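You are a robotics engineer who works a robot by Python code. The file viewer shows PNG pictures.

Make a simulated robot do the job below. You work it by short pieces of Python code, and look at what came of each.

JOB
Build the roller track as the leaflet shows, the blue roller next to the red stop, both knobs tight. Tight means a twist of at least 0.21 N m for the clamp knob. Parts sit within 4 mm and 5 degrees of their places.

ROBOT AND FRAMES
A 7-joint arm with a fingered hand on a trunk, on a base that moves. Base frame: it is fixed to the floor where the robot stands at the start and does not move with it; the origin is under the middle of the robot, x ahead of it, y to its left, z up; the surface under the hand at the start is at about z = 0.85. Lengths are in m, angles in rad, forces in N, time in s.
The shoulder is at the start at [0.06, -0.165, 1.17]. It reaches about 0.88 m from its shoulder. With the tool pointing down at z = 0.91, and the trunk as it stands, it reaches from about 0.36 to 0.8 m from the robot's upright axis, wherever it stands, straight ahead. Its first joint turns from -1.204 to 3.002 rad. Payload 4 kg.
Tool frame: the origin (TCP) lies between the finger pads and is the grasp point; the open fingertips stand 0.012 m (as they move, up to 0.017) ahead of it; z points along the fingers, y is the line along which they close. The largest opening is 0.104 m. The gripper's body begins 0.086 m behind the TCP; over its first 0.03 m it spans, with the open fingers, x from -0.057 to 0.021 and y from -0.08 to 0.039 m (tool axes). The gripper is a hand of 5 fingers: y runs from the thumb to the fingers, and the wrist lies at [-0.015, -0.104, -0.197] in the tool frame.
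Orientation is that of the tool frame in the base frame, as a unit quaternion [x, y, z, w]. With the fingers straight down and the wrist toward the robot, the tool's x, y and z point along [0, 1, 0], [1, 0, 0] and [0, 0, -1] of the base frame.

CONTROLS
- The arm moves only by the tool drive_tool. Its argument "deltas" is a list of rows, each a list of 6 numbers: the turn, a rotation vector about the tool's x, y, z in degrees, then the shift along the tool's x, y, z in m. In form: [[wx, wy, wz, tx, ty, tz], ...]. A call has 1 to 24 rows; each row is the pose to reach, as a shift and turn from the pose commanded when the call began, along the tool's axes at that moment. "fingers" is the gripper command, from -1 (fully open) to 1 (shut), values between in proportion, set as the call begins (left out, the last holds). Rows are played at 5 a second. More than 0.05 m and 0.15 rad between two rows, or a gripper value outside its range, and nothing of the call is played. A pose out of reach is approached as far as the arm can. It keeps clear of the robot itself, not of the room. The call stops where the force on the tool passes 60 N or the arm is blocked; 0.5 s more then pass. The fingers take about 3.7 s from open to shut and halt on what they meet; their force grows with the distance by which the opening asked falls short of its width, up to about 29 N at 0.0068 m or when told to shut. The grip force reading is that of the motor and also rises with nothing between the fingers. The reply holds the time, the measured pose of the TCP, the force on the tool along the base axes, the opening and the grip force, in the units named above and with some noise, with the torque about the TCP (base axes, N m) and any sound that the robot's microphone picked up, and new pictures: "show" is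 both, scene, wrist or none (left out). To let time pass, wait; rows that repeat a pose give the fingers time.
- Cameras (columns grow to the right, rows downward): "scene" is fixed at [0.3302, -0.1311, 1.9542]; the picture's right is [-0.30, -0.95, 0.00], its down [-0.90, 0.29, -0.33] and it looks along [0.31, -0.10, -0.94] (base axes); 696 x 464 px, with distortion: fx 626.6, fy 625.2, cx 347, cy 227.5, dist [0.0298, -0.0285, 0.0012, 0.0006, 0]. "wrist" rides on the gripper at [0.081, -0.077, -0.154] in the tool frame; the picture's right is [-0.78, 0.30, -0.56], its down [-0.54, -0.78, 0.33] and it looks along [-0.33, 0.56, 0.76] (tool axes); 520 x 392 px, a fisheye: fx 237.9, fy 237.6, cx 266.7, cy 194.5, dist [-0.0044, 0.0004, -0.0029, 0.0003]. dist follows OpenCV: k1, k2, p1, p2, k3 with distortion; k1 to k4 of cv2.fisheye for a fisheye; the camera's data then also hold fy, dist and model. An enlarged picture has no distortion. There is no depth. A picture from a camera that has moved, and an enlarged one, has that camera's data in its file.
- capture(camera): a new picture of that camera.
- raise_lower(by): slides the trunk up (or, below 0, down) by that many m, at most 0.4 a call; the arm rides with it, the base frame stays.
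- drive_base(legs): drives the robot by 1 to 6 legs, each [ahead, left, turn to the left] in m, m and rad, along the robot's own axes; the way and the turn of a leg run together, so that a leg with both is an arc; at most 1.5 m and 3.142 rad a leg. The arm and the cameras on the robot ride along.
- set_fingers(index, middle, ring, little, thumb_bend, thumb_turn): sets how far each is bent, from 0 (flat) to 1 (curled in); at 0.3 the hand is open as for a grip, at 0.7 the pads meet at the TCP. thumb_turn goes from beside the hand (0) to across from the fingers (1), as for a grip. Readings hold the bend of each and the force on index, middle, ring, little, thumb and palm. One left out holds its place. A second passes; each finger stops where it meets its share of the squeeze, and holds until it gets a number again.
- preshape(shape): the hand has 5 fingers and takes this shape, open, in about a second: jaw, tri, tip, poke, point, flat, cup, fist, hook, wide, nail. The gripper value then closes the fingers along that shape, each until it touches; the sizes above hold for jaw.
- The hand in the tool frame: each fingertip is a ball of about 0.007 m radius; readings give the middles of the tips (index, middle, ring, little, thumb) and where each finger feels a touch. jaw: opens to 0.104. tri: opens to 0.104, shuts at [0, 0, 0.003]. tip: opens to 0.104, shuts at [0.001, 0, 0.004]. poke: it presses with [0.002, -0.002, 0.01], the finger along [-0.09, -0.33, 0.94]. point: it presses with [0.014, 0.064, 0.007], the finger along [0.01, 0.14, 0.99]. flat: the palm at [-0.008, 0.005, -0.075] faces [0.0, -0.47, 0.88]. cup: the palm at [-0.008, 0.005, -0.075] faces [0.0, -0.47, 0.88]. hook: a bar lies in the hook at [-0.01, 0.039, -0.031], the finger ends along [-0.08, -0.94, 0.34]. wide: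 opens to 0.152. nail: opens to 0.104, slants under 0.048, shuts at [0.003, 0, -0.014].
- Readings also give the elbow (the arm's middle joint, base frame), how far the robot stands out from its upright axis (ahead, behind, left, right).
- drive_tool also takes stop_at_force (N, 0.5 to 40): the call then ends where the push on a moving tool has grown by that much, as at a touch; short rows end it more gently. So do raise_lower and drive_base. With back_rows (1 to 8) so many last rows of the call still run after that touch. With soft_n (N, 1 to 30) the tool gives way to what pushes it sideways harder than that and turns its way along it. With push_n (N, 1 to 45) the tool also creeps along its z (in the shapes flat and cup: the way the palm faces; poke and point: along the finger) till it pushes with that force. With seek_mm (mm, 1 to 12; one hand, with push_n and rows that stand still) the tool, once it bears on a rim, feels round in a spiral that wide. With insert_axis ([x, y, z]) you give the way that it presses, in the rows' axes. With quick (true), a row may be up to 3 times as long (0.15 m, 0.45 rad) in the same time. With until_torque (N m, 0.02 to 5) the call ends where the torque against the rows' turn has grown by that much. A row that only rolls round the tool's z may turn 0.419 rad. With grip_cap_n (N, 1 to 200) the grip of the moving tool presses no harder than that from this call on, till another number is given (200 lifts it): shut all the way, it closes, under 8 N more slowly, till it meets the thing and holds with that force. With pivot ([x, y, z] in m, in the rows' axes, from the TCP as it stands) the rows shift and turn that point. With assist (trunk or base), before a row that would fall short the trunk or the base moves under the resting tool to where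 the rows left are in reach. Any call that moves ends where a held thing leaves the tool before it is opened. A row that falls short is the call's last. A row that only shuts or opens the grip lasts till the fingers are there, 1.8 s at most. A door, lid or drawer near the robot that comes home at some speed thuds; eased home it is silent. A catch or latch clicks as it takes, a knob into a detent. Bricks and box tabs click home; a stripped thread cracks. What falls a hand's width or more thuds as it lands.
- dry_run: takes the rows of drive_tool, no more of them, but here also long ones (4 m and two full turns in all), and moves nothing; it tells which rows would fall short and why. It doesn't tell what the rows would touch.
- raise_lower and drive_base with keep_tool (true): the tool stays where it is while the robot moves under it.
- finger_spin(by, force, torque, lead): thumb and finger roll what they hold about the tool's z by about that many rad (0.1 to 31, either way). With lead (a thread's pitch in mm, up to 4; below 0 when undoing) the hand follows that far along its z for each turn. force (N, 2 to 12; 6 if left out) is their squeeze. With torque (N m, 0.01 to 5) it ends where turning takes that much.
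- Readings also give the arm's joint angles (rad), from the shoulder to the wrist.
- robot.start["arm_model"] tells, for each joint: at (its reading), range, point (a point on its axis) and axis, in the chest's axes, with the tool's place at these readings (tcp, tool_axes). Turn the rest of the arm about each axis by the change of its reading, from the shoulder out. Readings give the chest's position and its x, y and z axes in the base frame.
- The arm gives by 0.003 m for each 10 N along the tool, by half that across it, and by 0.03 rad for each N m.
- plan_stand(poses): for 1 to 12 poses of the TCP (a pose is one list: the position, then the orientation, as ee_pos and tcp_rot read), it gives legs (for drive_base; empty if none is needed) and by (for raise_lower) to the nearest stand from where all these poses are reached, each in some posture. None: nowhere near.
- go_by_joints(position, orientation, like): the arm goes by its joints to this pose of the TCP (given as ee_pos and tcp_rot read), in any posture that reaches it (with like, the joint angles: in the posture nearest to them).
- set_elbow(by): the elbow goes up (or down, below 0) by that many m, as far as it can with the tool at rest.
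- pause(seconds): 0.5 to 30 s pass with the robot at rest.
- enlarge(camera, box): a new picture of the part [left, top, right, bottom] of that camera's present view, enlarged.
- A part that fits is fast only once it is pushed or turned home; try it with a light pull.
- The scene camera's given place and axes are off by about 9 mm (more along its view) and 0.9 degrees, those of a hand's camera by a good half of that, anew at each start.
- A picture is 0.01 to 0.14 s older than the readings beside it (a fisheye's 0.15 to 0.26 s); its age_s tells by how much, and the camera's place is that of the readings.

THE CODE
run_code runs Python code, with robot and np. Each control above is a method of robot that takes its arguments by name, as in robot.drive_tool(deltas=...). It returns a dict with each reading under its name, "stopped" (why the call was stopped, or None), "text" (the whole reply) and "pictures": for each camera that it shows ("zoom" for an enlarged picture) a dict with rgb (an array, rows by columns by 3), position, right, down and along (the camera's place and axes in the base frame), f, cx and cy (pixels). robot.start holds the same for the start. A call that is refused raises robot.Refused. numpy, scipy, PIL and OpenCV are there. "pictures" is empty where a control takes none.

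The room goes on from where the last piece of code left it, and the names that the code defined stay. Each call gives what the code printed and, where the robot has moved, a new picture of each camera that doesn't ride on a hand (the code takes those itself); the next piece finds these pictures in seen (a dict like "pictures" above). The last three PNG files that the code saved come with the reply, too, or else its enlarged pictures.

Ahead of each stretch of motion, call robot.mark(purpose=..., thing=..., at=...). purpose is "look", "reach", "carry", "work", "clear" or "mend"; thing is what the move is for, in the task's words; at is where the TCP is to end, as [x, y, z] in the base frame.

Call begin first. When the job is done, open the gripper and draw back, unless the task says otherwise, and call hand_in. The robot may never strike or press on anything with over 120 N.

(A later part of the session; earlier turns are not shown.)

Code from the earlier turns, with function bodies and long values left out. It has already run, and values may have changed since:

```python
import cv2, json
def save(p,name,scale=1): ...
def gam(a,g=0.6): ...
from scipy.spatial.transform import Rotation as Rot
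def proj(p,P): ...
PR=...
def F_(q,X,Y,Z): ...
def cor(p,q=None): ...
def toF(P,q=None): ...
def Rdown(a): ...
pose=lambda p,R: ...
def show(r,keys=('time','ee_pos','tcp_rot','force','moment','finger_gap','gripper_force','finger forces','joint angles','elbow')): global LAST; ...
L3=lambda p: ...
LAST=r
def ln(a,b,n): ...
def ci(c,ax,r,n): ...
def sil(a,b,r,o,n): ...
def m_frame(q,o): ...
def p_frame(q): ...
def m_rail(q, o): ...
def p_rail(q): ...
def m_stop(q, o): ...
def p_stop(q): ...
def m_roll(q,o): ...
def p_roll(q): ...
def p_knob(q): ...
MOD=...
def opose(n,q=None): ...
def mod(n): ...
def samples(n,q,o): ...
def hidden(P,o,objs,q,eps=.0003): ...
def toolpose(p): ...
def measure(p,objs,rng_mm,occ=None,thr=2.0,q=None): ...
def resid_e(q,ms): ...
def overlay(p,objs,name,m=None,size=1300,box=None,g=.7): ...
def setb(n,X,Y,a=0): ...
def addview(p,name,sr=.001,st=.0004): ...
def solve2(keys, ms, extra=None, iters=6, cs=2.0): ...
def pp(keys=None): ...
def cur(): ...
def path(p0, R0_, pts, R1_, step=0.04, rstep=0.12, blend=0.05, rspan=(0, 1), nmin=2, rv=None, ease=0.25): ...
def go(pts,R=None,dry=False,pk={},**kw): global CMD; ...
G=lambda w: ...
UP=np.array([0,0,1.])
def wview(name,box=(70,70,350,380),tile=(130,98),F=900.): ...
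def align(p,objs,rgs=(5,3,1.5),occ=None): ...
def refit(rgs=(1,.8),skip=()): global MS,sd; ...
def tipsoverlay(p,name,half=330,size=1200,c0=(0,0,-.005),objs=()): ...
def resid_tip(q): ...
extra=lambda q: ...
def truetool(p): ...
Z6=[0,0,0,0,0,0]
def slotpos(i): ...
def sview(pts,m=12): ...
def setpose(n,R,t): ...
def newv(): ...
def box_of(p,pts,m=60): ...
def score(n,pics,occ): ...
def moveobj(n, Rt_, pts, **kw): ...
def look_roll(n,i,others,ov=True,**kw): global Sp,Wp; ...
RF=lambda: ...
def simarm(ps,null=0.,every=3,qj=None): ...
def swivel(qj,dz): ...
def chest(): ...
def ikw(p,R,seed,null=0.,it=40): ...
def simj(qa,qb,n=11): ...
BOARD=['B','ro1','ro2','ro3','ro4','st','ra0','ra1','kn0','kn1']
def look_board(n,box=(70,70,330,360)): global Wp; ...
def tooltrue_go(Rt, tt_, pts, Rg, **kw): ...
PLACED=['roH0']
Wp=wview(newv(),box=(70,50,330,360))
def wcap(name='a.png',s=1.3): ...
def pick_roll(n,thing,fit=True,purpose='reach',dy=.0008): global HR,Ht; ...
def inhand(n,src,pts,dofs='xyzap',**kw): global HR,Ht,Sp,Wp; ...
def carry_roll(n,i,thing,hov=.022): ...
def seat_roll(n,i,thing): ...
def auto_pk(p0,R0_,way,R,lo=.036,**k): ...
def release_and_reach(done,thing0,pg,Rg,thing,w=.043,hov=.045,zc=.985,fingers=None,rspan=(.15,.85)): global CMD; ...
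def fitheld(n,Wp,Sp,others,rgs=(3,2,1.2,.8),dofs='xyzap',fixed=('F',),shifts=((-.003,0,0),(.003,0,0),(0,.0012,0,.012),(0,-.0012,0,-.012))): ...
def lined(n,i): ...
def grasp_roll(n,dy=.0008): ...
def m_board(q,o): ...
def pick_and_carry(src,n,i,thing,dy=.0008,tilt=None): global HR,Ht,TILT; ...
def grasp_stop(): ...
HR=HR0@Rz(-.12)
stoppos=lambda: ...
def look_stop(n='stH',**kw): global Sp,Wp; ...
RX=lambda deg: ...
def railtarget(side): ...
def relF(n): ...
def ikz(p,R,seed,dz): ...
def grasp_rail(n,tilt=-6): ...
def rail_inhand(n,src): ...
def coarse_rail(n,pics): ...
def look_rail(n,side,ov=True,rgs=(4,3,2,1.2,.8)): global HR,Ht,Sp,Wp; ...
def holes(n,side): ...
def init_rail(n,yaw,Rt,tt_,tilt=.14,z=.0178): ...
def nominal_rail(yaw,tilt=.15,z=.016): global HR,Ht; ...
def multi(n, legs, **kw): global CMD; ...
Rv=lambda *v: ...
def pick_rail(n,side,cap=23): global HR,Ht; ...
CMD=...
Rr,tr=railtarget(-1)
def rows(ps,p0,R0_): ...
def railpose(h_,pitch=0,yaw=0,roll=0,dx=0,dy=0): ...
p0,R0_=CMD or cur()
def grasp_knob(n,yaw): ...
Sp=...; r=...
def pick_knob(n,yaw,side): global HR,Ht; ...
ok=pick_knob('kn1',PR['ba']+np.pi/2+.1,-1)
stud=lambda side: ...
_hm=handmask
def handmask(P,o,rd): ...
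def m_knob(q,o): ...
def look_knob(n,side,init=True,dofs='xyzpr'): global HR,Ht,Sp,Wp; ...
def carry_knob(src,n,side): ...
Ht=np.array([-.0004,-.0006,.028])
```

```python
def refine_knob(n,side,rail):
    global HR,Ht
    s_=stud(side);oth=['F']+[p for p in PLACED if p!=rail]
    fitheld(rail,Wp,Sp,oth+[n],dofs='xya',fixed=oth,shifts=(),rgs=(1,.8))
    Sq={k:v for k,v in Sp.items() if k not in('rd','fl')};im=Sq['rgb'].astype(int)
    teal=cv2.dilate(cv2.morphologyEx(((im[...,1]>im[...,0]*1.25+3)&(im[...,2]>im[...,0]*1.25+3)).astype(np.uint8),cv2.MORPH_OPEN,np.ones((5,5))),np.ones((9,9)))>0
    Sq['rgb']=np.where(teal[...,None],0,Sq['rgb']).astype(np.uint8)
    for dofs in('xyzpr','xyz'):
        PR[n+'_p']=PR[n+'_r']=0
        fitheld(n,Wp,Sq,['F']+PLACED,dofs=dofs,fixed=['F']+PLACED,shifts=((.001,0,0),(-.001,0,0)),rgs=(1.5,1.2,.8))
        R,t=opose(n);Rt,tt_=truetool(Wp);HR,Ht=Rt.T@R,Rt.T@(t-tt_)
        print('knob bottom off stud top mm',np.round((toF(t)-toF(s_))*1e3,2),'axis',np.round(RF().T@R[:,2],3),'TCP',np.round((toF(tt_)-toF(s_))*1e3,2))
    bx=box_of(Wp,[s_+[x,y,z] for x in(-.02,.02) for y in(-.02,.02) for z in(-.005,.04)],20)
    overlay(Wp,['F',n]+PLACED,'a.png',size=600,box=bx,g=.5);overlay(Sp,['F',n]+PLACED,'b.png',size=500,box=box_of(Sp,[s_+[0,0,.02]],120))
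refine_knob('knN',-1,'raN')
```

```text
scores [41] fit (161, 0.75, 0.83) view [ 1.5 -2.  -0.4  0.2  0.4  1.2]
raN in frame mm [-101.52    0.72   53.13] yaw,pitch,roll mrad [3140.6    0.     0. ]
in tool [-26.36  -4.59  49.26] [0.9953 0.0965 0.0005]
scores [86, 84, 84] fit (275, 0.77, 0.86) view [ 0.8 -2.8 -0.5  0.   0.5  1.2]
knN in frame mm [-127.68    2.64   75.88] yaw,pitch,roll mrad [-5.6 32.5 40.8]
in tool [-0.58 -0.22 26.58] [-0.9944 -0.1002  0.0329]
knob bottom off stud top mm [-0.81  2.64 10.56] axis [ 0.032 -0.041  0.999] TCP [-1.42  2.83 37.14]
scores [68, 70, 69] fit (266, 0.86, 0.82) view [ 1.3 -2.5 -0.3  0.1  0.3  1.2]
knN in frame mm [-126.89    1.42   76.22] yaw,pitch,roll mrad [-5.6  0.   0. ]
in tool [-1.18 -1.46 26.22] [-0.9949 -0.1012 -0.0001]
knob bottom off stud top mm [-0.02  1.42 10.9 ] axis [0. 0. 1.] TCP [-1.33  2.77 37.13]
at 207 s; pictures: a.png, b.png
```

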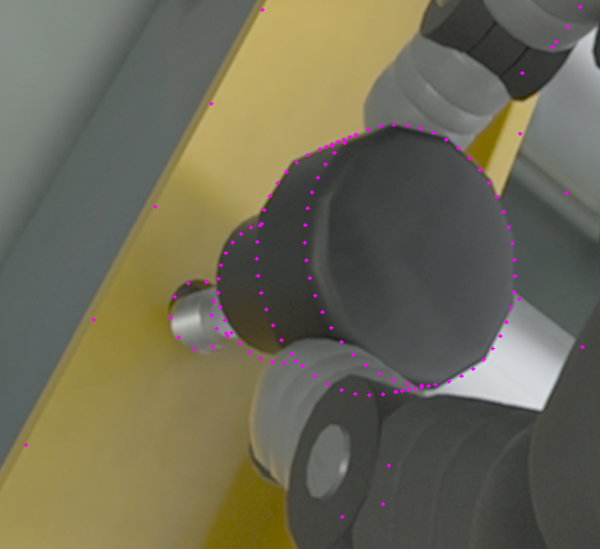

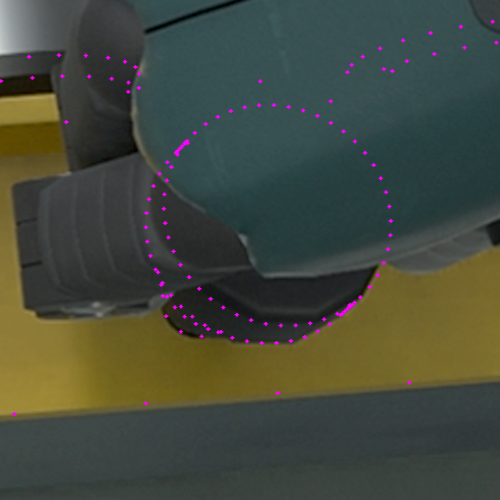

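```python
d=RF()@[.0008,-.0024,0];p0=CMD[0];z0=cur()[0][2]
r=go([p0+d-UP*.006,p0+d-UP*.017],pk=dict(step=.002,blend=.001),stop_at_force=3);print('sank',z0-cur()[0][2],r['fingertips'])
look_knob('knN',-1)
```

```text
stopped: stopped in row 10: the force on the tool changed by as much as was asked; the commanded pose now lies on the row's line, as far along as the tool got | time: 209.4 | ee_pos: [0.4775, -0.4523, 0.9444] | tcp_rot: [0.066, 0.998, -0.001, 0.0] | force: [-0.5, 1.1, -2.1] | moment: [-0.02, -0.01, -0.01] | finger_gap: 0.0262 | gripper_force: 9.2 | finger forces: [7.5, 0.0, 0.0, 0.1, 7.3, 0.0] | joint angles: [0.909, 1.815, -1.679, 1.815, 2.421, -0.855, -1.95] | elbow: [0.2472, -0.5547, 1.3648]
  + ['touch: [[-0.0003, 0.0149, 0.0041], -, -, -, [-0.0005, -0.0137, 0.0022]]', "joints allow a turn about the tool's z of: [1.745, -2.269]", "stopped in row 10: the force on the tool changed by as much as was asked; the commanded pose now lies on the row's line, as far along as the tool got"]
  rows 12 off mm [-0.5  0.9  3.4] mrad [-2.   0.1 -3.4]
sank 0.01319999999999999 [[-0.0005, 0.0185, 0.004], [-0.0075, -0.0018, -0.0594], [-0.0245, -0.0053, -0.0658], [-0.0374, -0.0069, -0.0711], [0.0004, -0.0199, 0.0022]]
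align (125, 0.94, 0.85) [ 3.1 -1.2  0.6 -0.   0.5 -0.7]
scores [47, 38, 47, 49, 44] fit (203, 0.81, 0.84) view [ 1.9 -0.1  0.1  0.1  0.8 -0.4]
knN in frame mm [-126.71    0.01   61.21] yaw,pitch,roll mrad [ -5.1  24.  -22.7]
in tool [-1.14 -0.8  27.03] [-0.9946 -0.1009  0.0232]
knob bottom off stud top mm [ 0.16  0.01 -4.11] head [ 0.77  0.58 20.88] axis [0.024 0.023 0.999] TCP [-1.03  0.74 22.93]
at 209 s; pictures: scene, a.png, b.png
```

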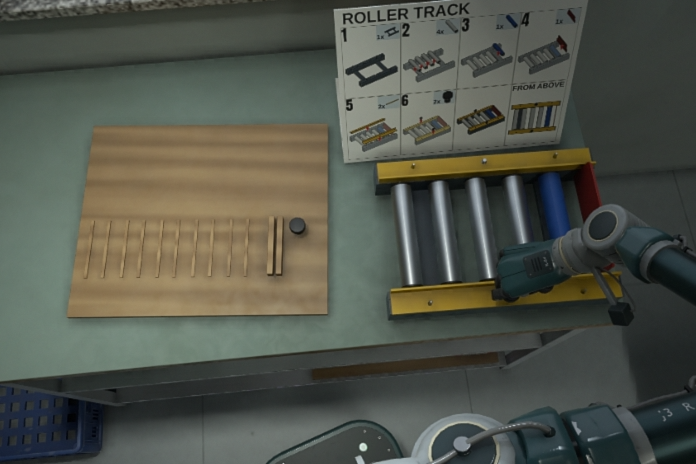

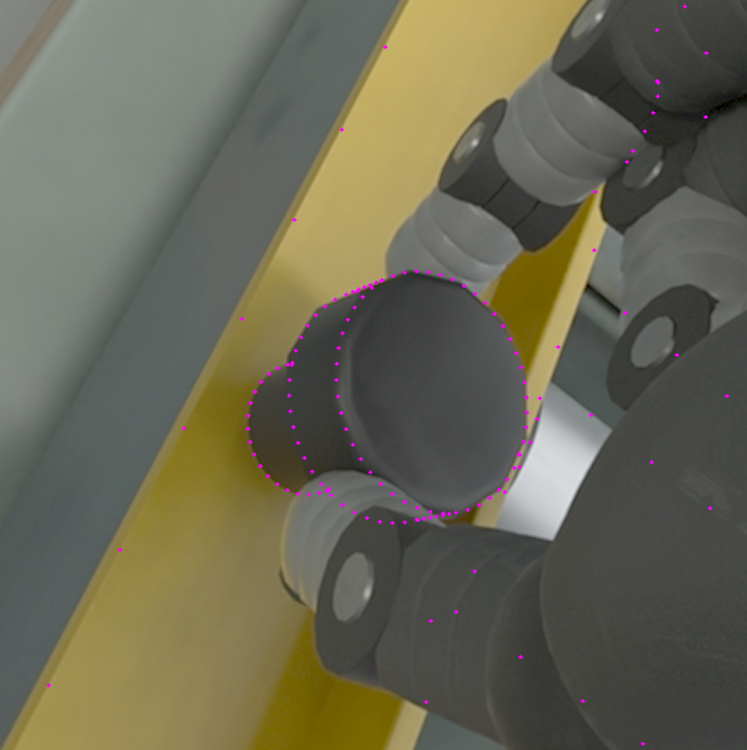

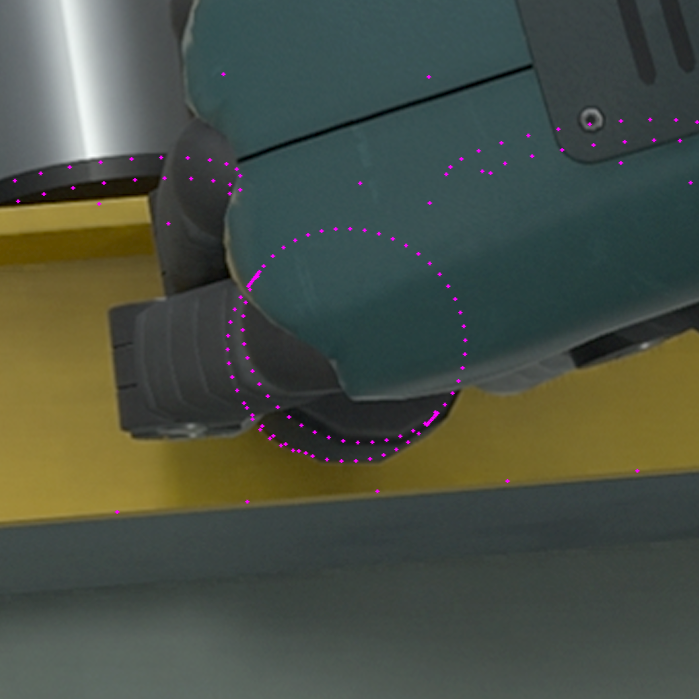

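```python
robot.mark(purpose='work',thing='clamp knob',at=L3(cur()[0]-UP*.004))
r=show(robot.finger_spin(by=6.3,lead=1.25,torque=.3));CMD=None;print(r['fingertips'])
look_knob('knN',-1,init=False)
```

```text
stopped: None | time: 227.9 | ee_pos: [0.4778, -0.4534, 0.9443] | tcp_rot: [0.066, 0.998, -0.001, 0.0] | force: [0.5, 0.8, 0.1] | moment: [-0.01, -0.01, 0.01] | finger_gap: 0.0322 | gripper_force: 0.0 | finger forces: [0.0, 0.0, 0.0, 0.0, 0.0, 0.0] | joint angles: [0.909, 1.812, -1.679, 1.812, 2.424, -0.855, -1.953] | elbow: [0.2454, -0.5553, 1.3656]
  + ['fingers rolled: 6.248', 'strokes: 9']
[[0.0068, 0.023, 0.0045], [-0.0085, -0.0029, -0.0516], [-0.0254, -0.0052, -0.0593], [-0.0365, -0.0072, -0.0666], [-0.0068, -0.0229, 0.003]]
align (126, 0.85, 0.83) [ 3.  -2.5 -0.3 -0.5 -0.3 -1.5]
scores [65, 58, 62, 61, 67] fit (226, 0.8, 0.84) view [ 1.4  0.4 -1.  -0.1  0.2 -0.9]
knN in frame mm [-127.33   -0.62   61.23] yaw,pitch,roll mrad [-5.1  7.9 -8.9]
in tool [ 0.24 -1.3  26.57] [-0.995  -0.1001  0.0058]
knob bottom off stud top mm [-0.46 -0.62 -4.09] head [-0.26 -0.4  20.91] axis [0.008 0.009 1.   ] TCP [-0.29  0.71 22.48]
at 228 s; pictures: scene, a.png, b.png
```

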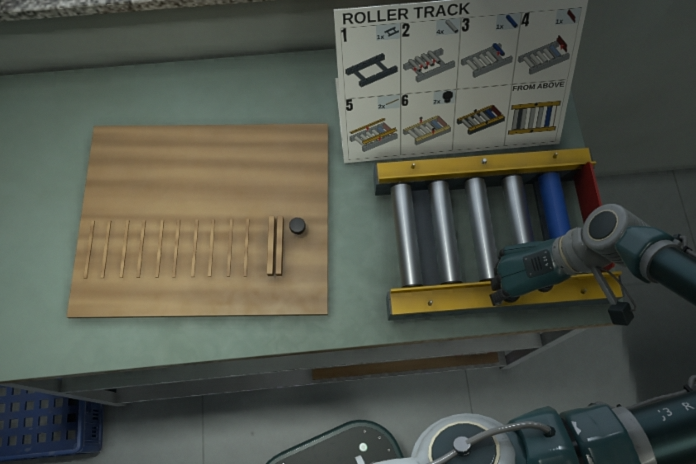

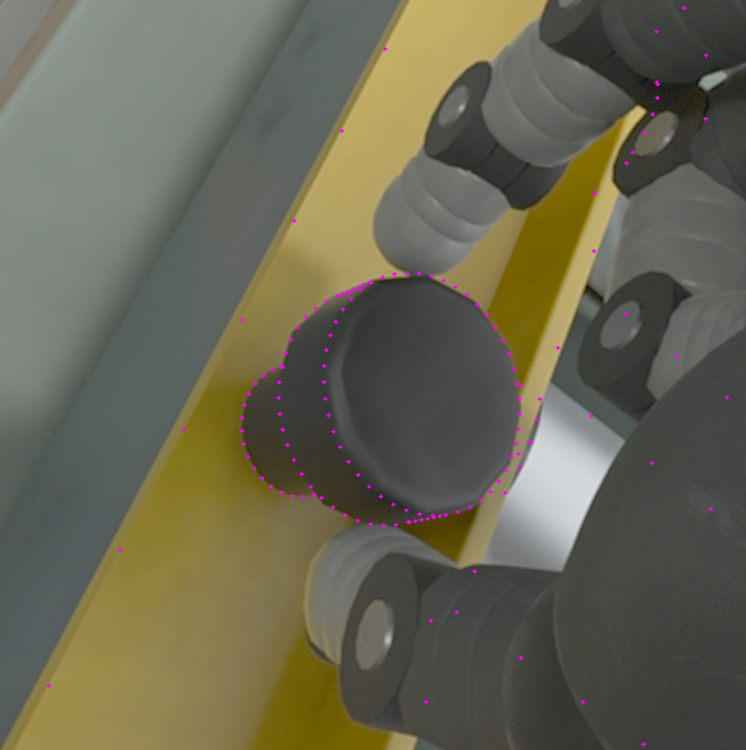

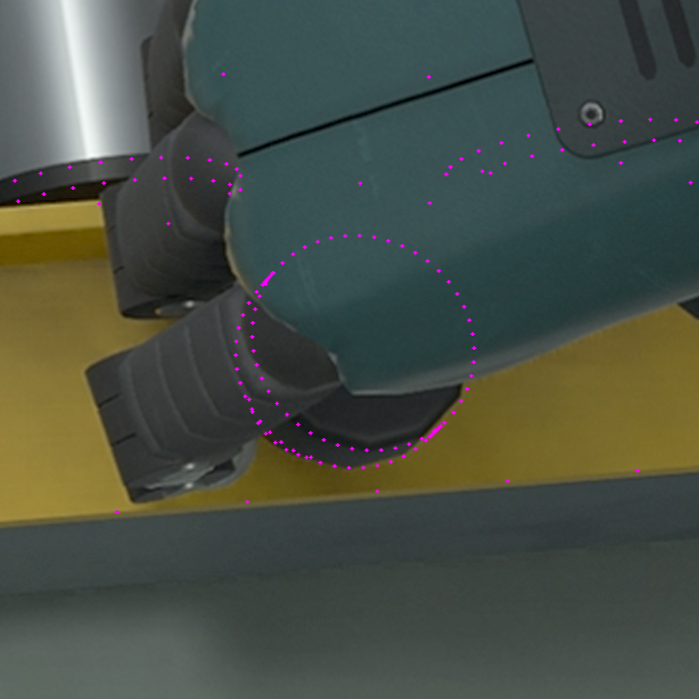

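```python
def knob_height(n,side,new=True):
    global Wp
    s_=stud(side)
    if new: Wp=wview(newv(),box=(110,90,370,385));align(Wp,['F']+[p for p in PLACED if p!=n],(4,3,2,1),['F',n]+PLACED)
    setpose(n,np.eye(3),np.r_[s_[:2],PR[n+'_z']]);oth=['F']+[p for p in PLACED if p!=n]
    fitheld(n,Wp,None,oth,dofs='z',fixed=oth,shifts=((0,0,-.002),(0,0,.002)),rgs=(3,2,1.2,.8))
    print('gap under knob mm',round((toF(opose(n)[1])[2]-PR['H']-PR['rt'])*1e3,2))
    overlay(Wp,oth+[n],'a.png',size=600,box=box_of(Wp,[s_+[x,y,z] for x in(-.03,.03) for y in(-.03,.03) for z in(-.005,.04)],20),g=.5)
knob_height('knN',-1,False)
r=show(robot.finger_spin(by=14,lead=1.25,torque=.3));print(r['fingertips'])
knob_height('knN',-1)
```

```text
scores [66, 66, 65] fit (222, 0.85, 0.86) view [ 0.6  0.5 -1.4 -0.1  0.5 -0.8]
knN in frame mm [-126.87    0.     60.46] yaw,pitch,roll mrad [228.7   0.    0. ]
in tool [-0.29 -0.81 27.35] [-0.9911  0.1334 -0.0024]
gap under knob mm 3.18
stopped: None | time: 275.8 | ee_pos: [0.479, -0.451, 0.9408] | tcp_rot: [0.458, 0.889, 0.0, -0.002] | force: [-0.3, 1.0, -0.8] | moment: [-0.02, 0.0, 0.02] | finger_gap: 0.0379 | gripper_force: 0.0 | finger forces: [0.1, 0.0, 0.0, 0.1, 0.0, 0.1] | joint angles: [0.991, 1.963, -1.89, 2.035, 2.487, -0.248, -1.443] | elbow: [0.1976, -0.5472, 1.3855]
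  + ['mean force: [-0.49, 1.06, -0.23]', 'fingers rolled: 13.998', 'strokes: 19']
[[-0.0004, 0.0252, 0.0041], [-0.0079, -0.0039, -0.048], [-0.0251, -0.0075, -0.055], [-0.0367, -0.0082, -0.062], [-0.0002, -0.0258, 0.0029]]
align (202, 0.89, 0.83) [-1.9 -2.8  1.3 -2.5 -0.   0.3]
scores [65, 66, 66] fit (292, 0.65, 0.86) view [-1.3 -1.5  1.3 -2.2 -0.1  0.4]
knN in frame mm [-126.87    0.     57.16] yaw,pitch,roll mrad [228.7   0.    0. ]
in tool [-1.02 -0.62 27.88] [-0.5811  0.8139 -0.0028]
gap under knob mm -0.12
at 276 s; pictures: scene, a.png
```

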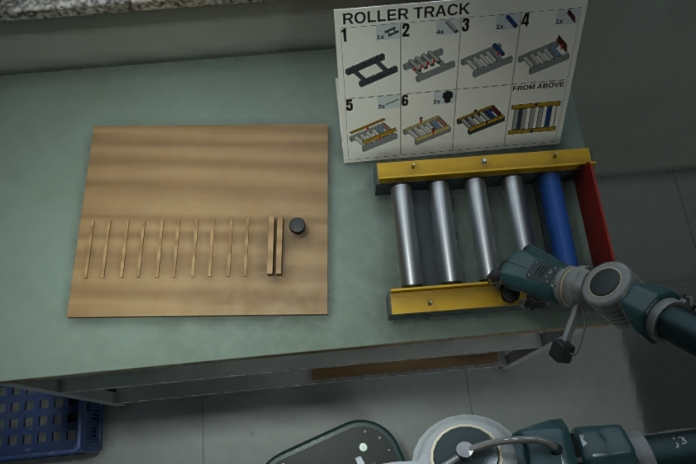

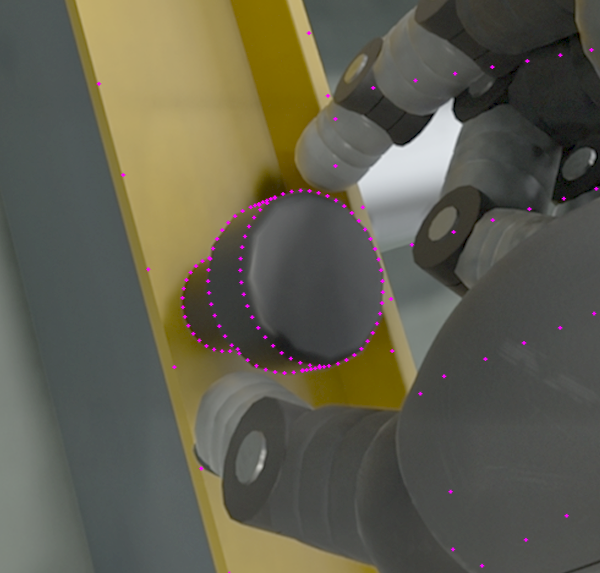

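```python
def regrip_knob(n,side,yaw):
    global CMD
    Rt,tt_=truetool(Wp);Rg=Rdown(yaw);pg=opose(n)[1]+UP*.0285+Rg[:,1]*.0006
    robot.mark(purpose='work',thing='clamp knob',at=L3(pg));CMD=None
    r=tooltrue_go(Rt,tt_,[pg],Rg,pk=dict(rstep=.14));knob_height(n,side)
    Rt,tt_=truetool(Wp);return Rt.T@(opose(n)[1]-tt_)
def twist(ang=.9,tq=.3,step=.04,piv=(0,-.0006,0)):
    global CMD
    n=int(round(ang/step));y0=np.arctan2(*cur()[1][1::-1,1])
    r=show(robot.drive_tool(deltas=[[0,0,float(np.degrees(step*(i+1))),0,0,0] for i in range(n)],until_torque=tq,pivot=list(piv)));CMD=None
    print('turned',round(y0-np.arctan2(*cur()[1][1::-1,1]),3),r['fingertips']);return r
k=regrip_knob('knN',-1,PR['fa']+np.pi/2+.35);print(k)
if np.linalg.norm(k[:2]-[0,-.0006])<.002:
    r=show(robot.drive_tool(deltas=[[0,0,0,float(k[0]),float(k[1]+.0006),0]]*6,fingers=1,grip_cap_n=200));print(r['fingertips'])
```

```text
stopped: None | time: 278.3 | ee_pos: [0.4799, -0.4516, 0.9425] | tcp_rot: [-0.059, 0.998, -0.002, -0.001] | force: [0.5, -0.3, -0.2] | moment: [0.01, -0.01, 0.0] | finger_gap: 0.0379 | gripper_force: 0.1 | finger forces: [0.1, 0.0, 0.2, 0.0, 0.0, 0.0] | joint angles: [1.127, 1.756, -1.81, 1.77, 2.274, -1.038, -2.012] | elbow: [0.2576, -0.5593, 1.3423]
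  + ["joints allow a turn about the tool's z of: [1.92, -1.92]"]
  rows 11 off mm [1.  0.  1.1] mrad [-4.6 -0.7 -2.6]
align (124, 1.03, 0.75) [ -4.9  -3.7 -17.1  -1.1   2.   -1.7]
scores [46, 46, 59] fit (195, 1.02, 0.76) view [  2.7   1.1 -13.7  -0.4   0.1  -1.2]
knN in frame mm [-126.87    0.     57.  ] yaw,pitch,roll mrad [228.7   0.    0. ]
in tool [ 1.34 -1.52 28.58] [-0.9948 -0.1015 -0.002 ]
gap under knob mm -0.28
[ 0.0013 -0.0015  0.0286]
stopped: None | time: 280.0 | ee_pos: [0.4795, -0.453, 0.9419] | tcp_rot: [-0.057, 0.998, -0.004, 0.0] | force: [0.2, -1.3, 0.6] | moment: [0.01, -0.02, -0.05] | finger_gap: 0.0231 | gripper_force: 17.1 | finger forces: [14.6, 0.1, 0.0, 0.1, 16.8, 0.0] | joint angles: [1.126, 1.759, -1.81, 1.768, 2.276, -1.038, -2.016] | elbow: [0.2569, -0.5592, 1.3442]
  + ['mean force: [0.07, -0.08, 0.33]', 'touch: [[0.0019, 0.0149, 0.0036], -, -, -, [0.0008, -0.0139, 0.0027]]', "joints allow a turn about the tool's z of: [1.92, -1.92]"]
[[0.0041, 0.0181, 0.0043], [-0.0078, -0.0052, -0.0547], [-0.0246, -0.0068, -0.062], [-0.0366, -0.0062, -0.0676], [0.0016, -0.0185, 0.0036]]
at 280 s; pictures: scene, a.png
```

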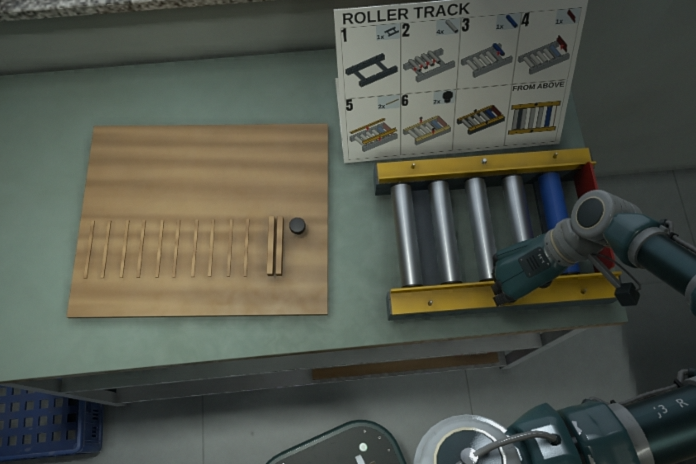

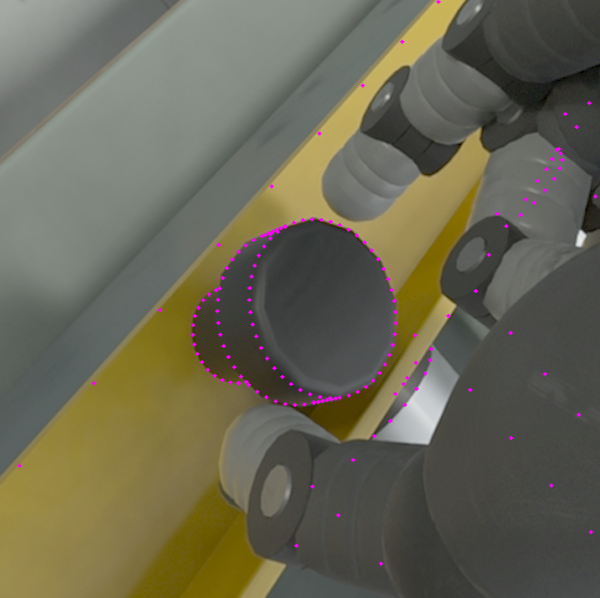

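```python
def knobpic(side,name):
    w=robot.capture(camera='wrist')['pictures']['wrist'];u,v=proj(cor(w),stud(side)+UP*.014)[0]
    z=robot.enlarge(camera='wrist',box=[int(u-48),int(v-48),int(u+48),int(v+48)])['pictures']['zoom']
    # top view of the knob's head, in the frame's axes
    g=np.linspace(.025,-.025,400);P=np.array([[x,y,0] for x in g for y in g])@RF().T+F_(PR,side*PR['wp'],0,PR['H']+PR['rt']+PR['kh']-.001)
    uv=proj(cor(z),P).reshape(400,400,2).astype(np.float32);im=gam(cv2.remap(z['rgb'],uv[...,0],uv[...,1],cv2.INTER_CUBIC),.5)
    if name: save(im,name)
    return im
i0=knobpic(-1,None)
r=twist(.92,.3);i1=knobpic(-1,None);save(np.hstack([i0,i1]),'a.png')
```

```text
stopped: stopped in row 11: the torque grew by the amount asked; the commanded pose is now the measured one | time: 284.5 | ee_pos: [0.4778, -0.4519, 0.9417] | tcp_rot: [0.125, 0.992, 0.002, -0.003] | force: [1.7, 0.4, -0.4] | moment: [-0.01, 0.03, 0.24] | finger_gap: 0.0206 | gripper_force: 29.1 | finger forces: [27.7, 0.1, 0.1, 0.0, 27.8, 0.1] | joint angles: [1.103, 1.847, -1.85, 1.834, 2.388, -0.815, -1.85] | elbow: [0.2307, -0.5548, 1.3603]
  + ['touch: [[0.0007, 0.0141, 0.0034], -, -, -, [-0.0006, -0.0143, 0.0032]]', "joints allow a turn about the tool's z of: [1.571, -2.269]", 'stopped in row 11: the torque grew by the amount asked; the commanded pose is now the measured one']
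turned 0.365 [[0.0002, 0.0169, 0.0038], [-0.0078, -0.0021, -0.0582], [-0.0254, -0.0054, -0.0663], [-0.037, -0.0046, -0.0698], [-0.001, -0.0191, 0.0029]]
at 284 s; pictures: scene, a.png
```

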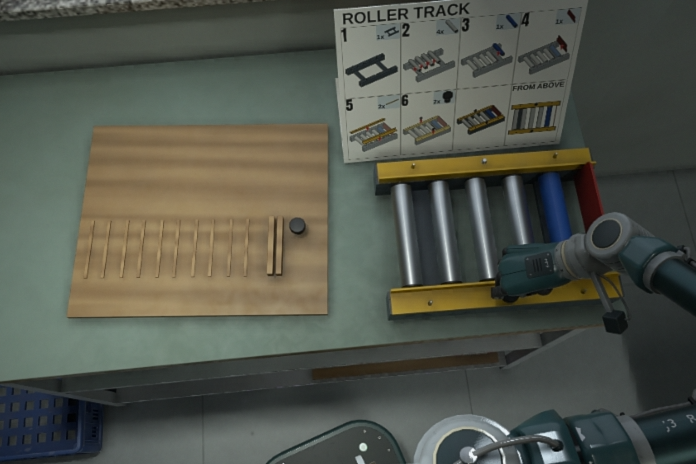

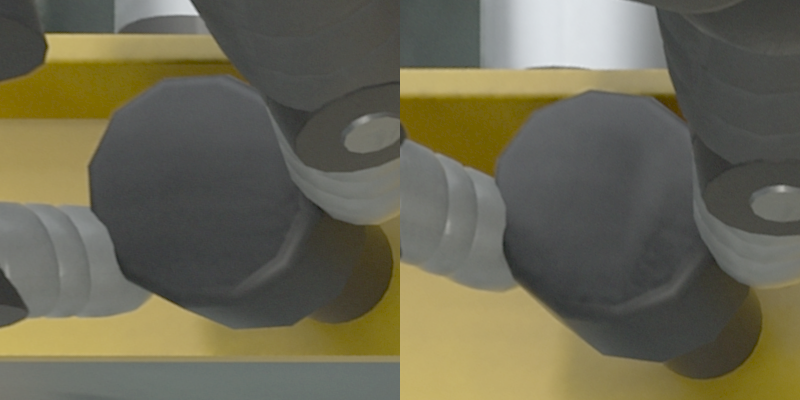

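```python
def meantq(k=4):
    ms_=[LAST['moment'][2]]
    for i in range(k):
        r=robot.pause(seconds=.5);ms_.append(r['moment'][2])
        if 'sound' in r['text']: print(r['text'])
    globals()['LAST']=r;print('torque',ms_,round(float(np.mean(ms_)),3));return np.mean(ms_)
r=twist(.08,.15,.02);tq=meantq()
i2=knobpic(-1,None);save(np.hstack([i1,i2]),'a.png')
```

```text
stopped: stopped in row 4: the held thing left the tool; the commanded pose is now the measured one | time: 286.1 | ee_pos: [0.4788, -0.441, 0.9399] | tcp_rot: [0.164, 0.986, 0.009, -0.007] | force: [3.8, 11.6, -1.7] | moment: [0.03, -0.04, -0.02] | finger_gap: 0.0136 | gripper_force: 29.2 | finger forces: [17.6, 0.0, 0.1, 0.0, 0.1, 0.0] | joint angles: [1.098, 1.848, -1.868, 1.862, 2.417, -0.745, -1.805] | elbow: [0.2292, -0.5567, 1.3575]
  + ['touch: [[0.0026, 0.0059, -0.0009], -, -, -, -]', "joints allow a turn about the tool's z of: [1.571, -2.443]", 'stopped in row 4: the held thing left the tool; the commanded pose is now the measured one']
turned 0.079 [[0.0022, 0.0063, 0.0011], [-0.0078, -0.0021, -0.0582], [-0.0254, -0.0054, -0.0663], [-0.037, -0.0046, -0.0698], [0.0124, 0.0144, -0.0099]]
torque [-0.02, -0.06, -0.04, 0.0, 0.03] -0.018
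at 290 s; pictures: scene, a.png
```

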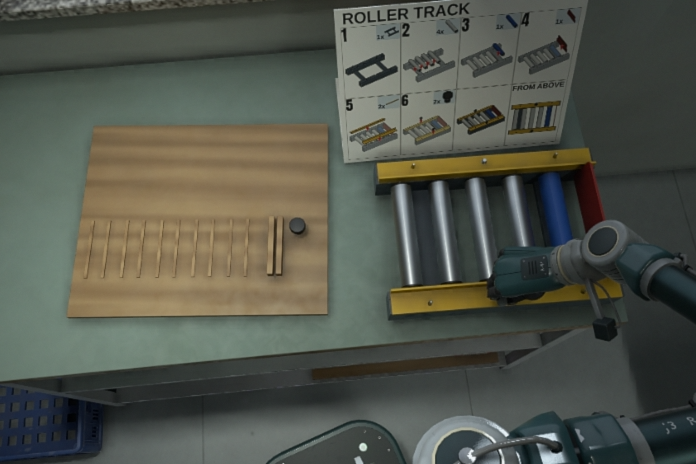

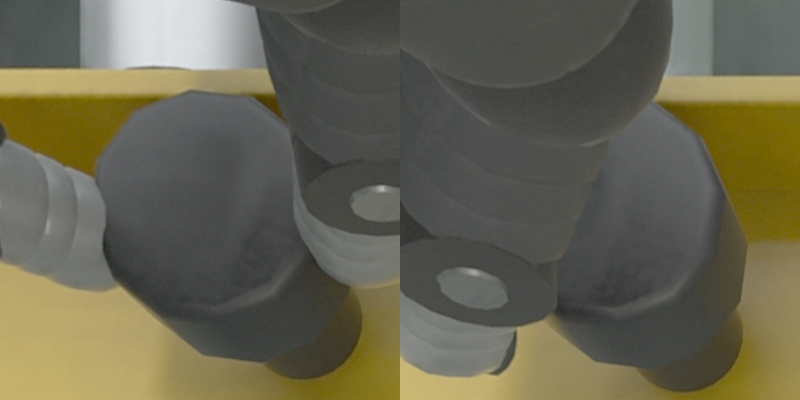

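```python
show(LAST);print(LAST['fingertips'])
p0,R0_=cur();pk_=F_(PR,-PR['wp'],0,PR['H']+PR['rt']+.0285)
robot.mark(purpose='mend',thing='clamp knob',at=L3(pk_+UP*.02))
ps=[(p0+UP*.006+R0_[:,1]*.003,R0_),(p0+UP*.014+R0_[:,1]*.003,R0_),(p0+UP*.021,R0_)]+path(p0+UP*.021,R0_,[pk_+UP*.022],Rdown(PR['fa']+np.pi/2+.3),nmin=5)
r=show(robot.drive_tool(deltas=rows(ps,p0,R0_),fingers=G(.040)));CMD=None;print(r['fingertips'])
def check_frame():
    Sq=sview([F_(PR,x,y,.06) for x in(-.14,.14) for y in(-.2,.2)]);keep={k:PR[k] for k in('fx','fy','fa')}
    for rg in(3,2,1,.8): s_,st=solve2(list(keep),[(Sq,measure(Sq,['F'],rg,['F']+PLACED))])
    print('frame moved mm/mrad',[round((PR[k]-v)*1e3,2) for k,v in keep.items()],st);PR.update(keep);return Sq
Sq=check_frame();overlay(Sq,['F']+PLACED,'b.png',size=1000);knob_height('knN',-1)
```

```text
stopped: None | time: 289.4 | ee_pos: [0.4769, -0.4419, 0.9405] | tcp_rot: [0.165, 0.986, 0.006, -0.007] | force: [-0.6, 4.1, -1.0] | moment: [0.03, 0.0, 0.03] | finger_gap: 0.0071 | gripper_force: 9.9 | finger forces: [0.0, 0.0, 0.0, 0.0, 0.0, 0.0] | joint angles: [1.096, 1.854, -1.866, 1.864, 2.412, -0.747, -1.801] | elbow: [0.2294, -0.5518, 1.3576]
  + ['mean force: [-0.95, 4.43, -0.15]']
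[[0.0012, 0.0103, 0.0018], [-0.0094, -0.0022, -0.0543], [-0.0232, -0.0079, -0.0612], [-0.0361, -0.0081, -0.0665], [0.0099, 0.0098, -0.0028]]
stopped: None | time: 291.7 | ee_pos: [0.4798, -0.4535, 0.9657] | tcp_rot: [-0.035, 0.999, -0.002, 0.002] | force: [0.9, 0.4, -0.8] | moment: [0.01, 0.0, 0.01] | finger_gap: 0.0413 | gripper_force: 0.1 | finger forces: [0.1, 0.0, 0.1, 0.0, 0.1, 0.0] | joint angles: [1.101, 1.812, -1.737, 1.808, 2.281, -1.058, -1.962] | elbow: [0.2398, -0.5565, 1.356]
  + ["joints allow a turn about the tool's z of: [1.92, -1.92]"]
[[-0.0004, 0.0269, 0.0041], [-0.0077, -0.0043, -0.0475], [-0.025, -0.0075, -0.055], [-0.0352, -0.0073, -0.0624], [-0.0002, -0.0286, 0.0032]]
frame moved mm/mrad [0.1, 0.01, -0.01] (91, 0.26, 1.0)
align (210, 1.07, 0.76) [ 4.4 -7.2 -3.5 -0.7  0.6 -1.1]
scores [69, 69, 69] fit (294, 0.72, 0.81) view [ 2.8 -4.8 -3.7 -0.2  1.  -0.4]
knN in frame mm [-126.87    0.     57.47] yaw,pitch,roll mrad [228.7   0.    0. ]
in tool [ 1.58  0.92 51.17] [-0.9978 -0.0651  0.0078]
gap under knob mm 0.19
at 292 s; pictures: scene, b.png, a.png
```

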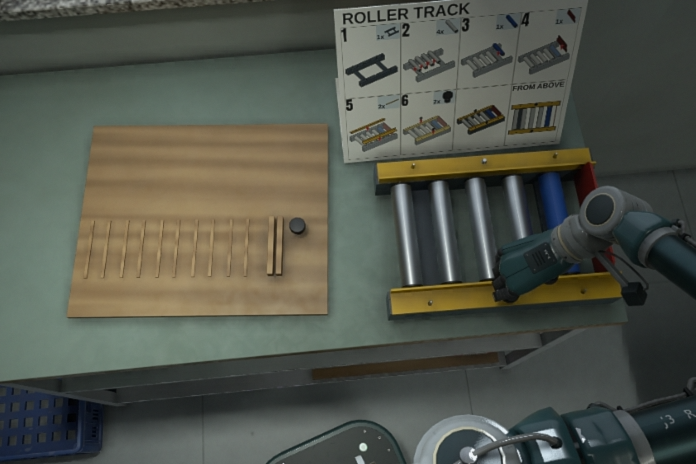

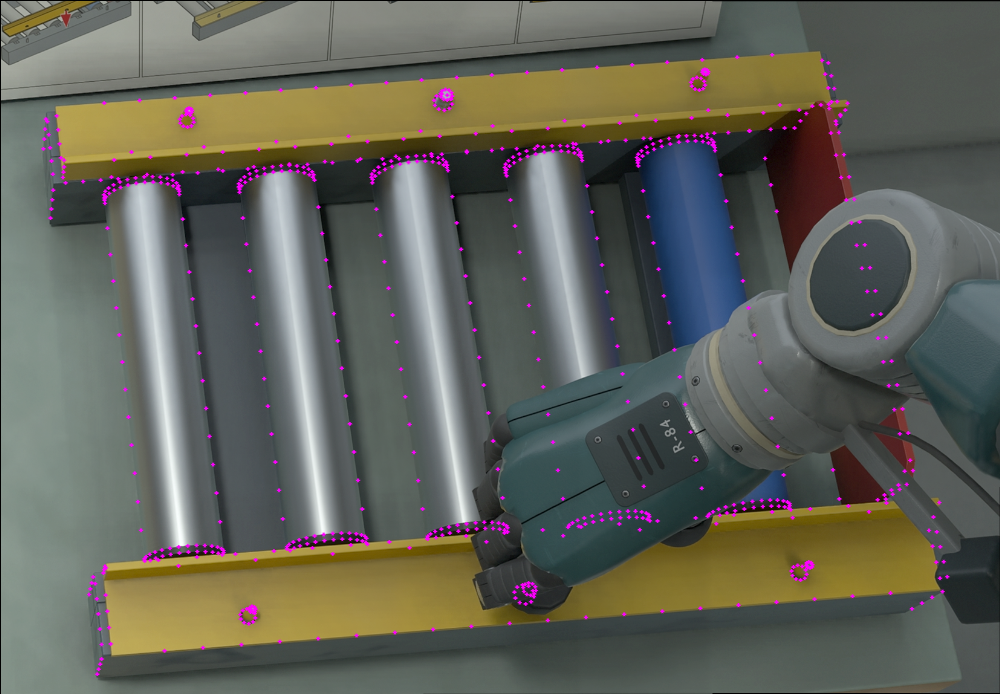

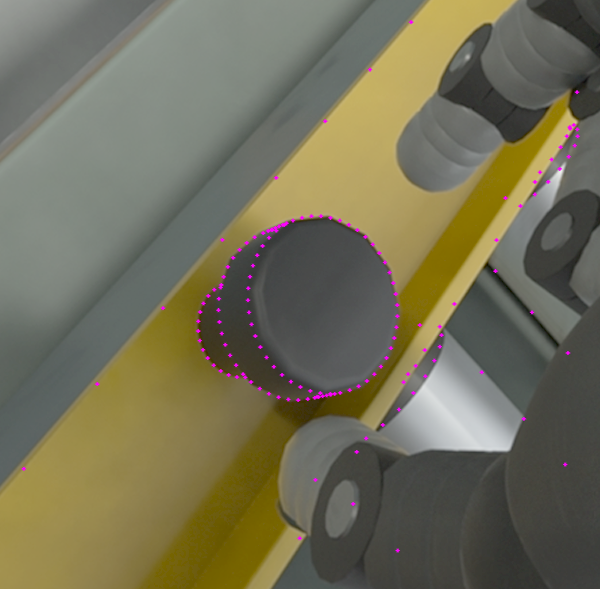

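```python
def regrip_knob(n,side,yaw,purpose='work'):
    global CMD
    Rt,tt_=truetool(Wp);Rg=Rdown(yaw);pg=F_(PR,side*PR['wp'],0,PR['H']+PR['rt']+.0262)+Rg[:,1]*.0008
    robot.mark(purpose=purpose,thing='clamp knob',at=L3(pg));CMD=None
    r=tooltrue_go(Rt,tt_,[pg],Rg,pk=dict(rstep=.14,step=.007));knob_height(n,side)
    Rt,tt_=truetool(Wp);return Rt.T@(opose(n)[1]+UP*.024-tt_)
def grip_knob(k,cap=21):
    row=[0,0,0,float(k[0]),float(k[1]+.0008),float(k[2]-.0022)]
    r=show(robot.drive_tool(deltas=[row]*10,fingers=1,grip_cap_n=cap));print(r['fingertips']);return r
k=regrip_knob('knN',-1,PR['fa']+np.pi/2+.3,'mend');print(k)
if np.linalg.norm(k-[0,-.0008,.0022])<.003:
    i0=knobpic(-1,None);robot.mark(purpose='work',thing='clamp knob',at=L3(cur()[0]));grip_knob(k)
    r=twist(.72,.3,.03);i1=knobpic(-1,None);save(np.hstack([i0,i1]),'b.png')
```

```text
stopped: None | time: 293.3 | ee_pos: [0.4788, -0.4523, 0.9396] | tcp_rot: [-0.039, 0.999, 0.0, -0.003] | force: [-0.5, 0.3, 0.2] | moment: [0.01, 0.03, -0.06] | finger_gap: 0.0413 | gripper_force: 0.1 | finger forces: [0.0, 0.0, 0.0, 0.0, 0.0, 0.1] | joint angles: [1.08, 1.758, -1.785, 1.765, 2.306, -1.012, -2.011] | elbow: [0.2585, -0.5559, 1.3456]
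  + ["joints allow a turn about the tool's z of: [1.92, -1.92]"]
  rows 5 off mm [ 0.3 -0.2 -0.9] mrad [-0.7  2.3  1.8]
align (110, 1.03, 0.75) [-5.3 -2.1 -0.3 -0.5  1.3  0.2]
scores [68, 68, 68] fit (209, 0.76, 0.84) view [ 1.5 -0.1 -0.2 -0.3  0.1  0.6]
knN in frame mm [-126.87    0.     57.14] yaw,pitch,roll mrad [228.7   0.    0. ]
in tool [-0.56 -2.17 26.39] [-0.997  -0.0769 -0.0071]
gap under knob mm -0.15
[-0.0004 -0.0022  0.0024]
stopped: None | time: 295.5 | ee_pos: [0.4796, -0.4533, 0.9394] | tcp_rot: [-0.039, 0.999, 0.001, -0.003] | force: [0.3, -1.4, -0.1] | moment: [-0.02, -0.02, 0.03] | finger_gap: 0.0233 | gripper_force: 21.1 | finger forces: [18.9, 0.0, 0.1, 0.0, 19.7, 0.1] | joint angles: [1.079, 1.756, -1.787, 1.761, 2.307, -1.014, -2.016] | elbow: [0.2587, -0.5574, 1.3452]
  + ['mean force: [0.3, -0.26, 0.02]', 'touch: [[0.0005, 0.0148, 0.0037], -, -, -, [-0.0006, -0.0143, 0.0034]]', "joints allow a turn about the tool's z of: [1.92, -1.92]"]
[[0.0005, 0.019, 0.0041], [-0.0083, -0.0023, -0.0576], [-0.0248, -0.0064, -0.0649], [-0.0362, -0.0061, -0.0709], [0.0001, -0.0188, 0.0028]]
stopped: stopped in row 12: the torque grew by the amount asked; the commanded pose is now the measured one | time: 299.7 | ee_pos: [0.4801, -0.4531, 0.9394] | tcp_rot: [0.119, 0.993, 0.003, -0.003] | force: [0.3, 1.2, 1.0] | moment: [0.02, 0.01, 0.3] | finger_gap: 0.0232 | gripper_force: 20.9 | finger forces: [21.2, 0.0, 0.0, 0.0, 20.4, 0.0] | joint angles: [1.063, 1.829, -1.827, 1.817, 2.416, -0.812, -1.881] | elbow: [0.2357, -0.5565, 1.3563]
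  + ['touch: [[0.0024, 0.0147, 0.0038], -, -, -, [-0.0011, -0.0139, 0.003]]', "joints allow a turn about the tool's z of: [1.571, -2.269]", 'stopped in row 12: the torque grew by the amount asked; the commanded pose is now the measured one']
turned 0.317 [[0.0022, 0.0189, 0.004], [-0.007, -0.0026, -0.0589], [-0.0248, -0.0046, -0.0654], [-0.0362, -0.0061, -0.0709], [-0.0022, -0.0191, 0.0017]]
at 300 s; pictures: scene, a.png, b.png
```

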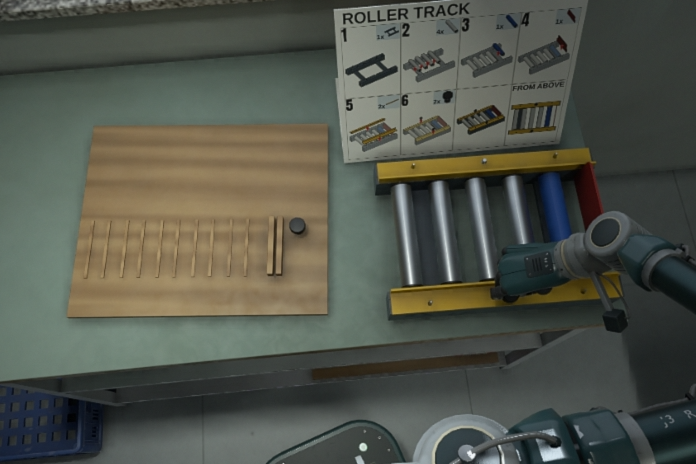

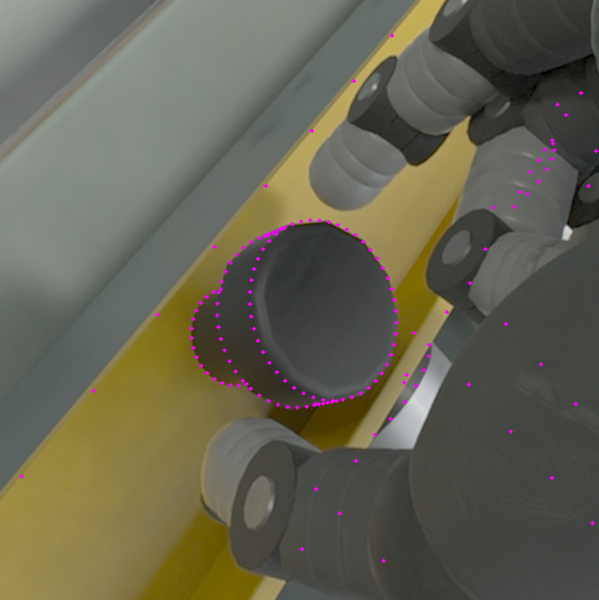

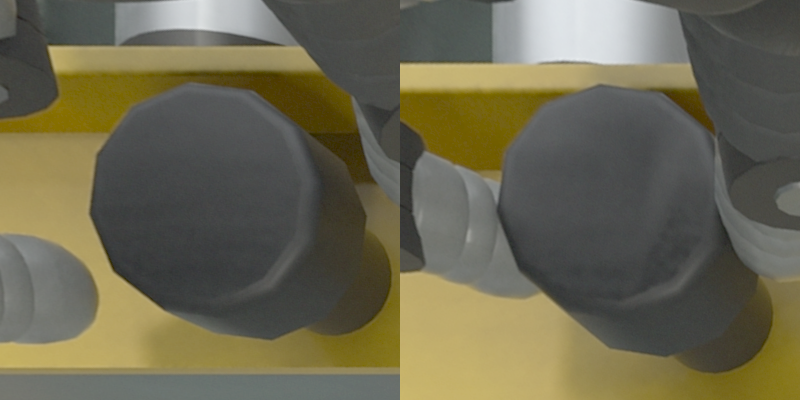

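```python
p0,R0_=cur();yk=PR['ba']+.75;pg,Rg=grasp_knob('kn0',yk)
way=[np.r_[p0[:2],.99],np.r_[pg[:2],.985],pg+UP*.035]
pk,ps=auto_pk(p0,R0_,way,Rg,blend=.035,rspan=(.15,.88),ease=.2);d=robot.dry_run(deltas=rows(ps[1:]+[(pg,Rg)],p0,R0_));print(len(ps),d['text'].split('\n')[0])
robot.mark(purpose='clear',thing='clamp knob',at=L3(way[0]))
r=show(robot.drive_tool(deltas=[Z6],fingers=G(.040)),('force','moment','finger_gap','finger forces'))
if d['text'].startswith('every row') and r['finger_gap']>.034:
    PLACED.append('knN');robot.mark(purpose='reach',thing='clamp knob',at=L3(pg))
    r=go(way,Rg,pk=pk);print(r['fingertips'])
    Rt,tt_=look_board('kn0',box=(60,90,370,385));R,t=opose('kn0')
    overlay(Wp,BOARD,'b.png',size=600,box=box_of(Wp,[t+[x,y,z] for x in(-.04,.04) for y in(-.04,.04) for z in(0,.06)]))
```

```text
17 every row is in reach
stopped: None | force: [0.4, 0.4, -0.2] | moment: [-0.02, -0.01, 0.0] | finger_gap: 0.041 | finger forces: [0.0, 0.0, 0.1, 0.0, 0.0, 0.0]
  + ['mean force: [0.22, 0.24, 0.43]', "joints allow a turn about the tool's z of: [1.571, -2.269]"]
stopped: None | time: 305.7 | ee_pos: [0.7167, -0.1478, 0.9275] | tcp_rot: [0.532, 0.847, 0.003, 0.002] | force: [0.0, 0.6, 0.0] | moment: [-0.02, -0.03, 0.02] | finger_gap: 0.041 | gripper_force: 0.0 | finger forces: [0.0, 0.1, 0.1, 0.0, 0.1, 0.0] | joint angles: [0.925, 0.962, -1.401, 1.906, 0.614, -0.853, 0.845] | elbow: [0.4615, -0.4666, 1.2044]
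  + ["joints allow a turn about the tool's z of: [2.443, -3.491]"]
  rows 17 off mm [-2.5  2.5  0.5] mrad [ 3.  -6.6 -1.5]
[[0.0001, 0.0276, 0.0044], [-0.0087, -0.0044, -0.0478], [-0.025, -0.0068, -0.0558], [-0.0372, -0.0076, -0.062], [-0.0001, -0.0281, 0.0026]]
align (110, 0.48, 0.85) [-10.9  -5.2   2.5  -0.9   2.9  -0.6]
kn0 in tool [-3.4 -0.3 64.6] [-0.7252  0.6884  0.0119] true-read [0.7 1.2 0.6]
at 306 s; pictures: scene, b.png
```

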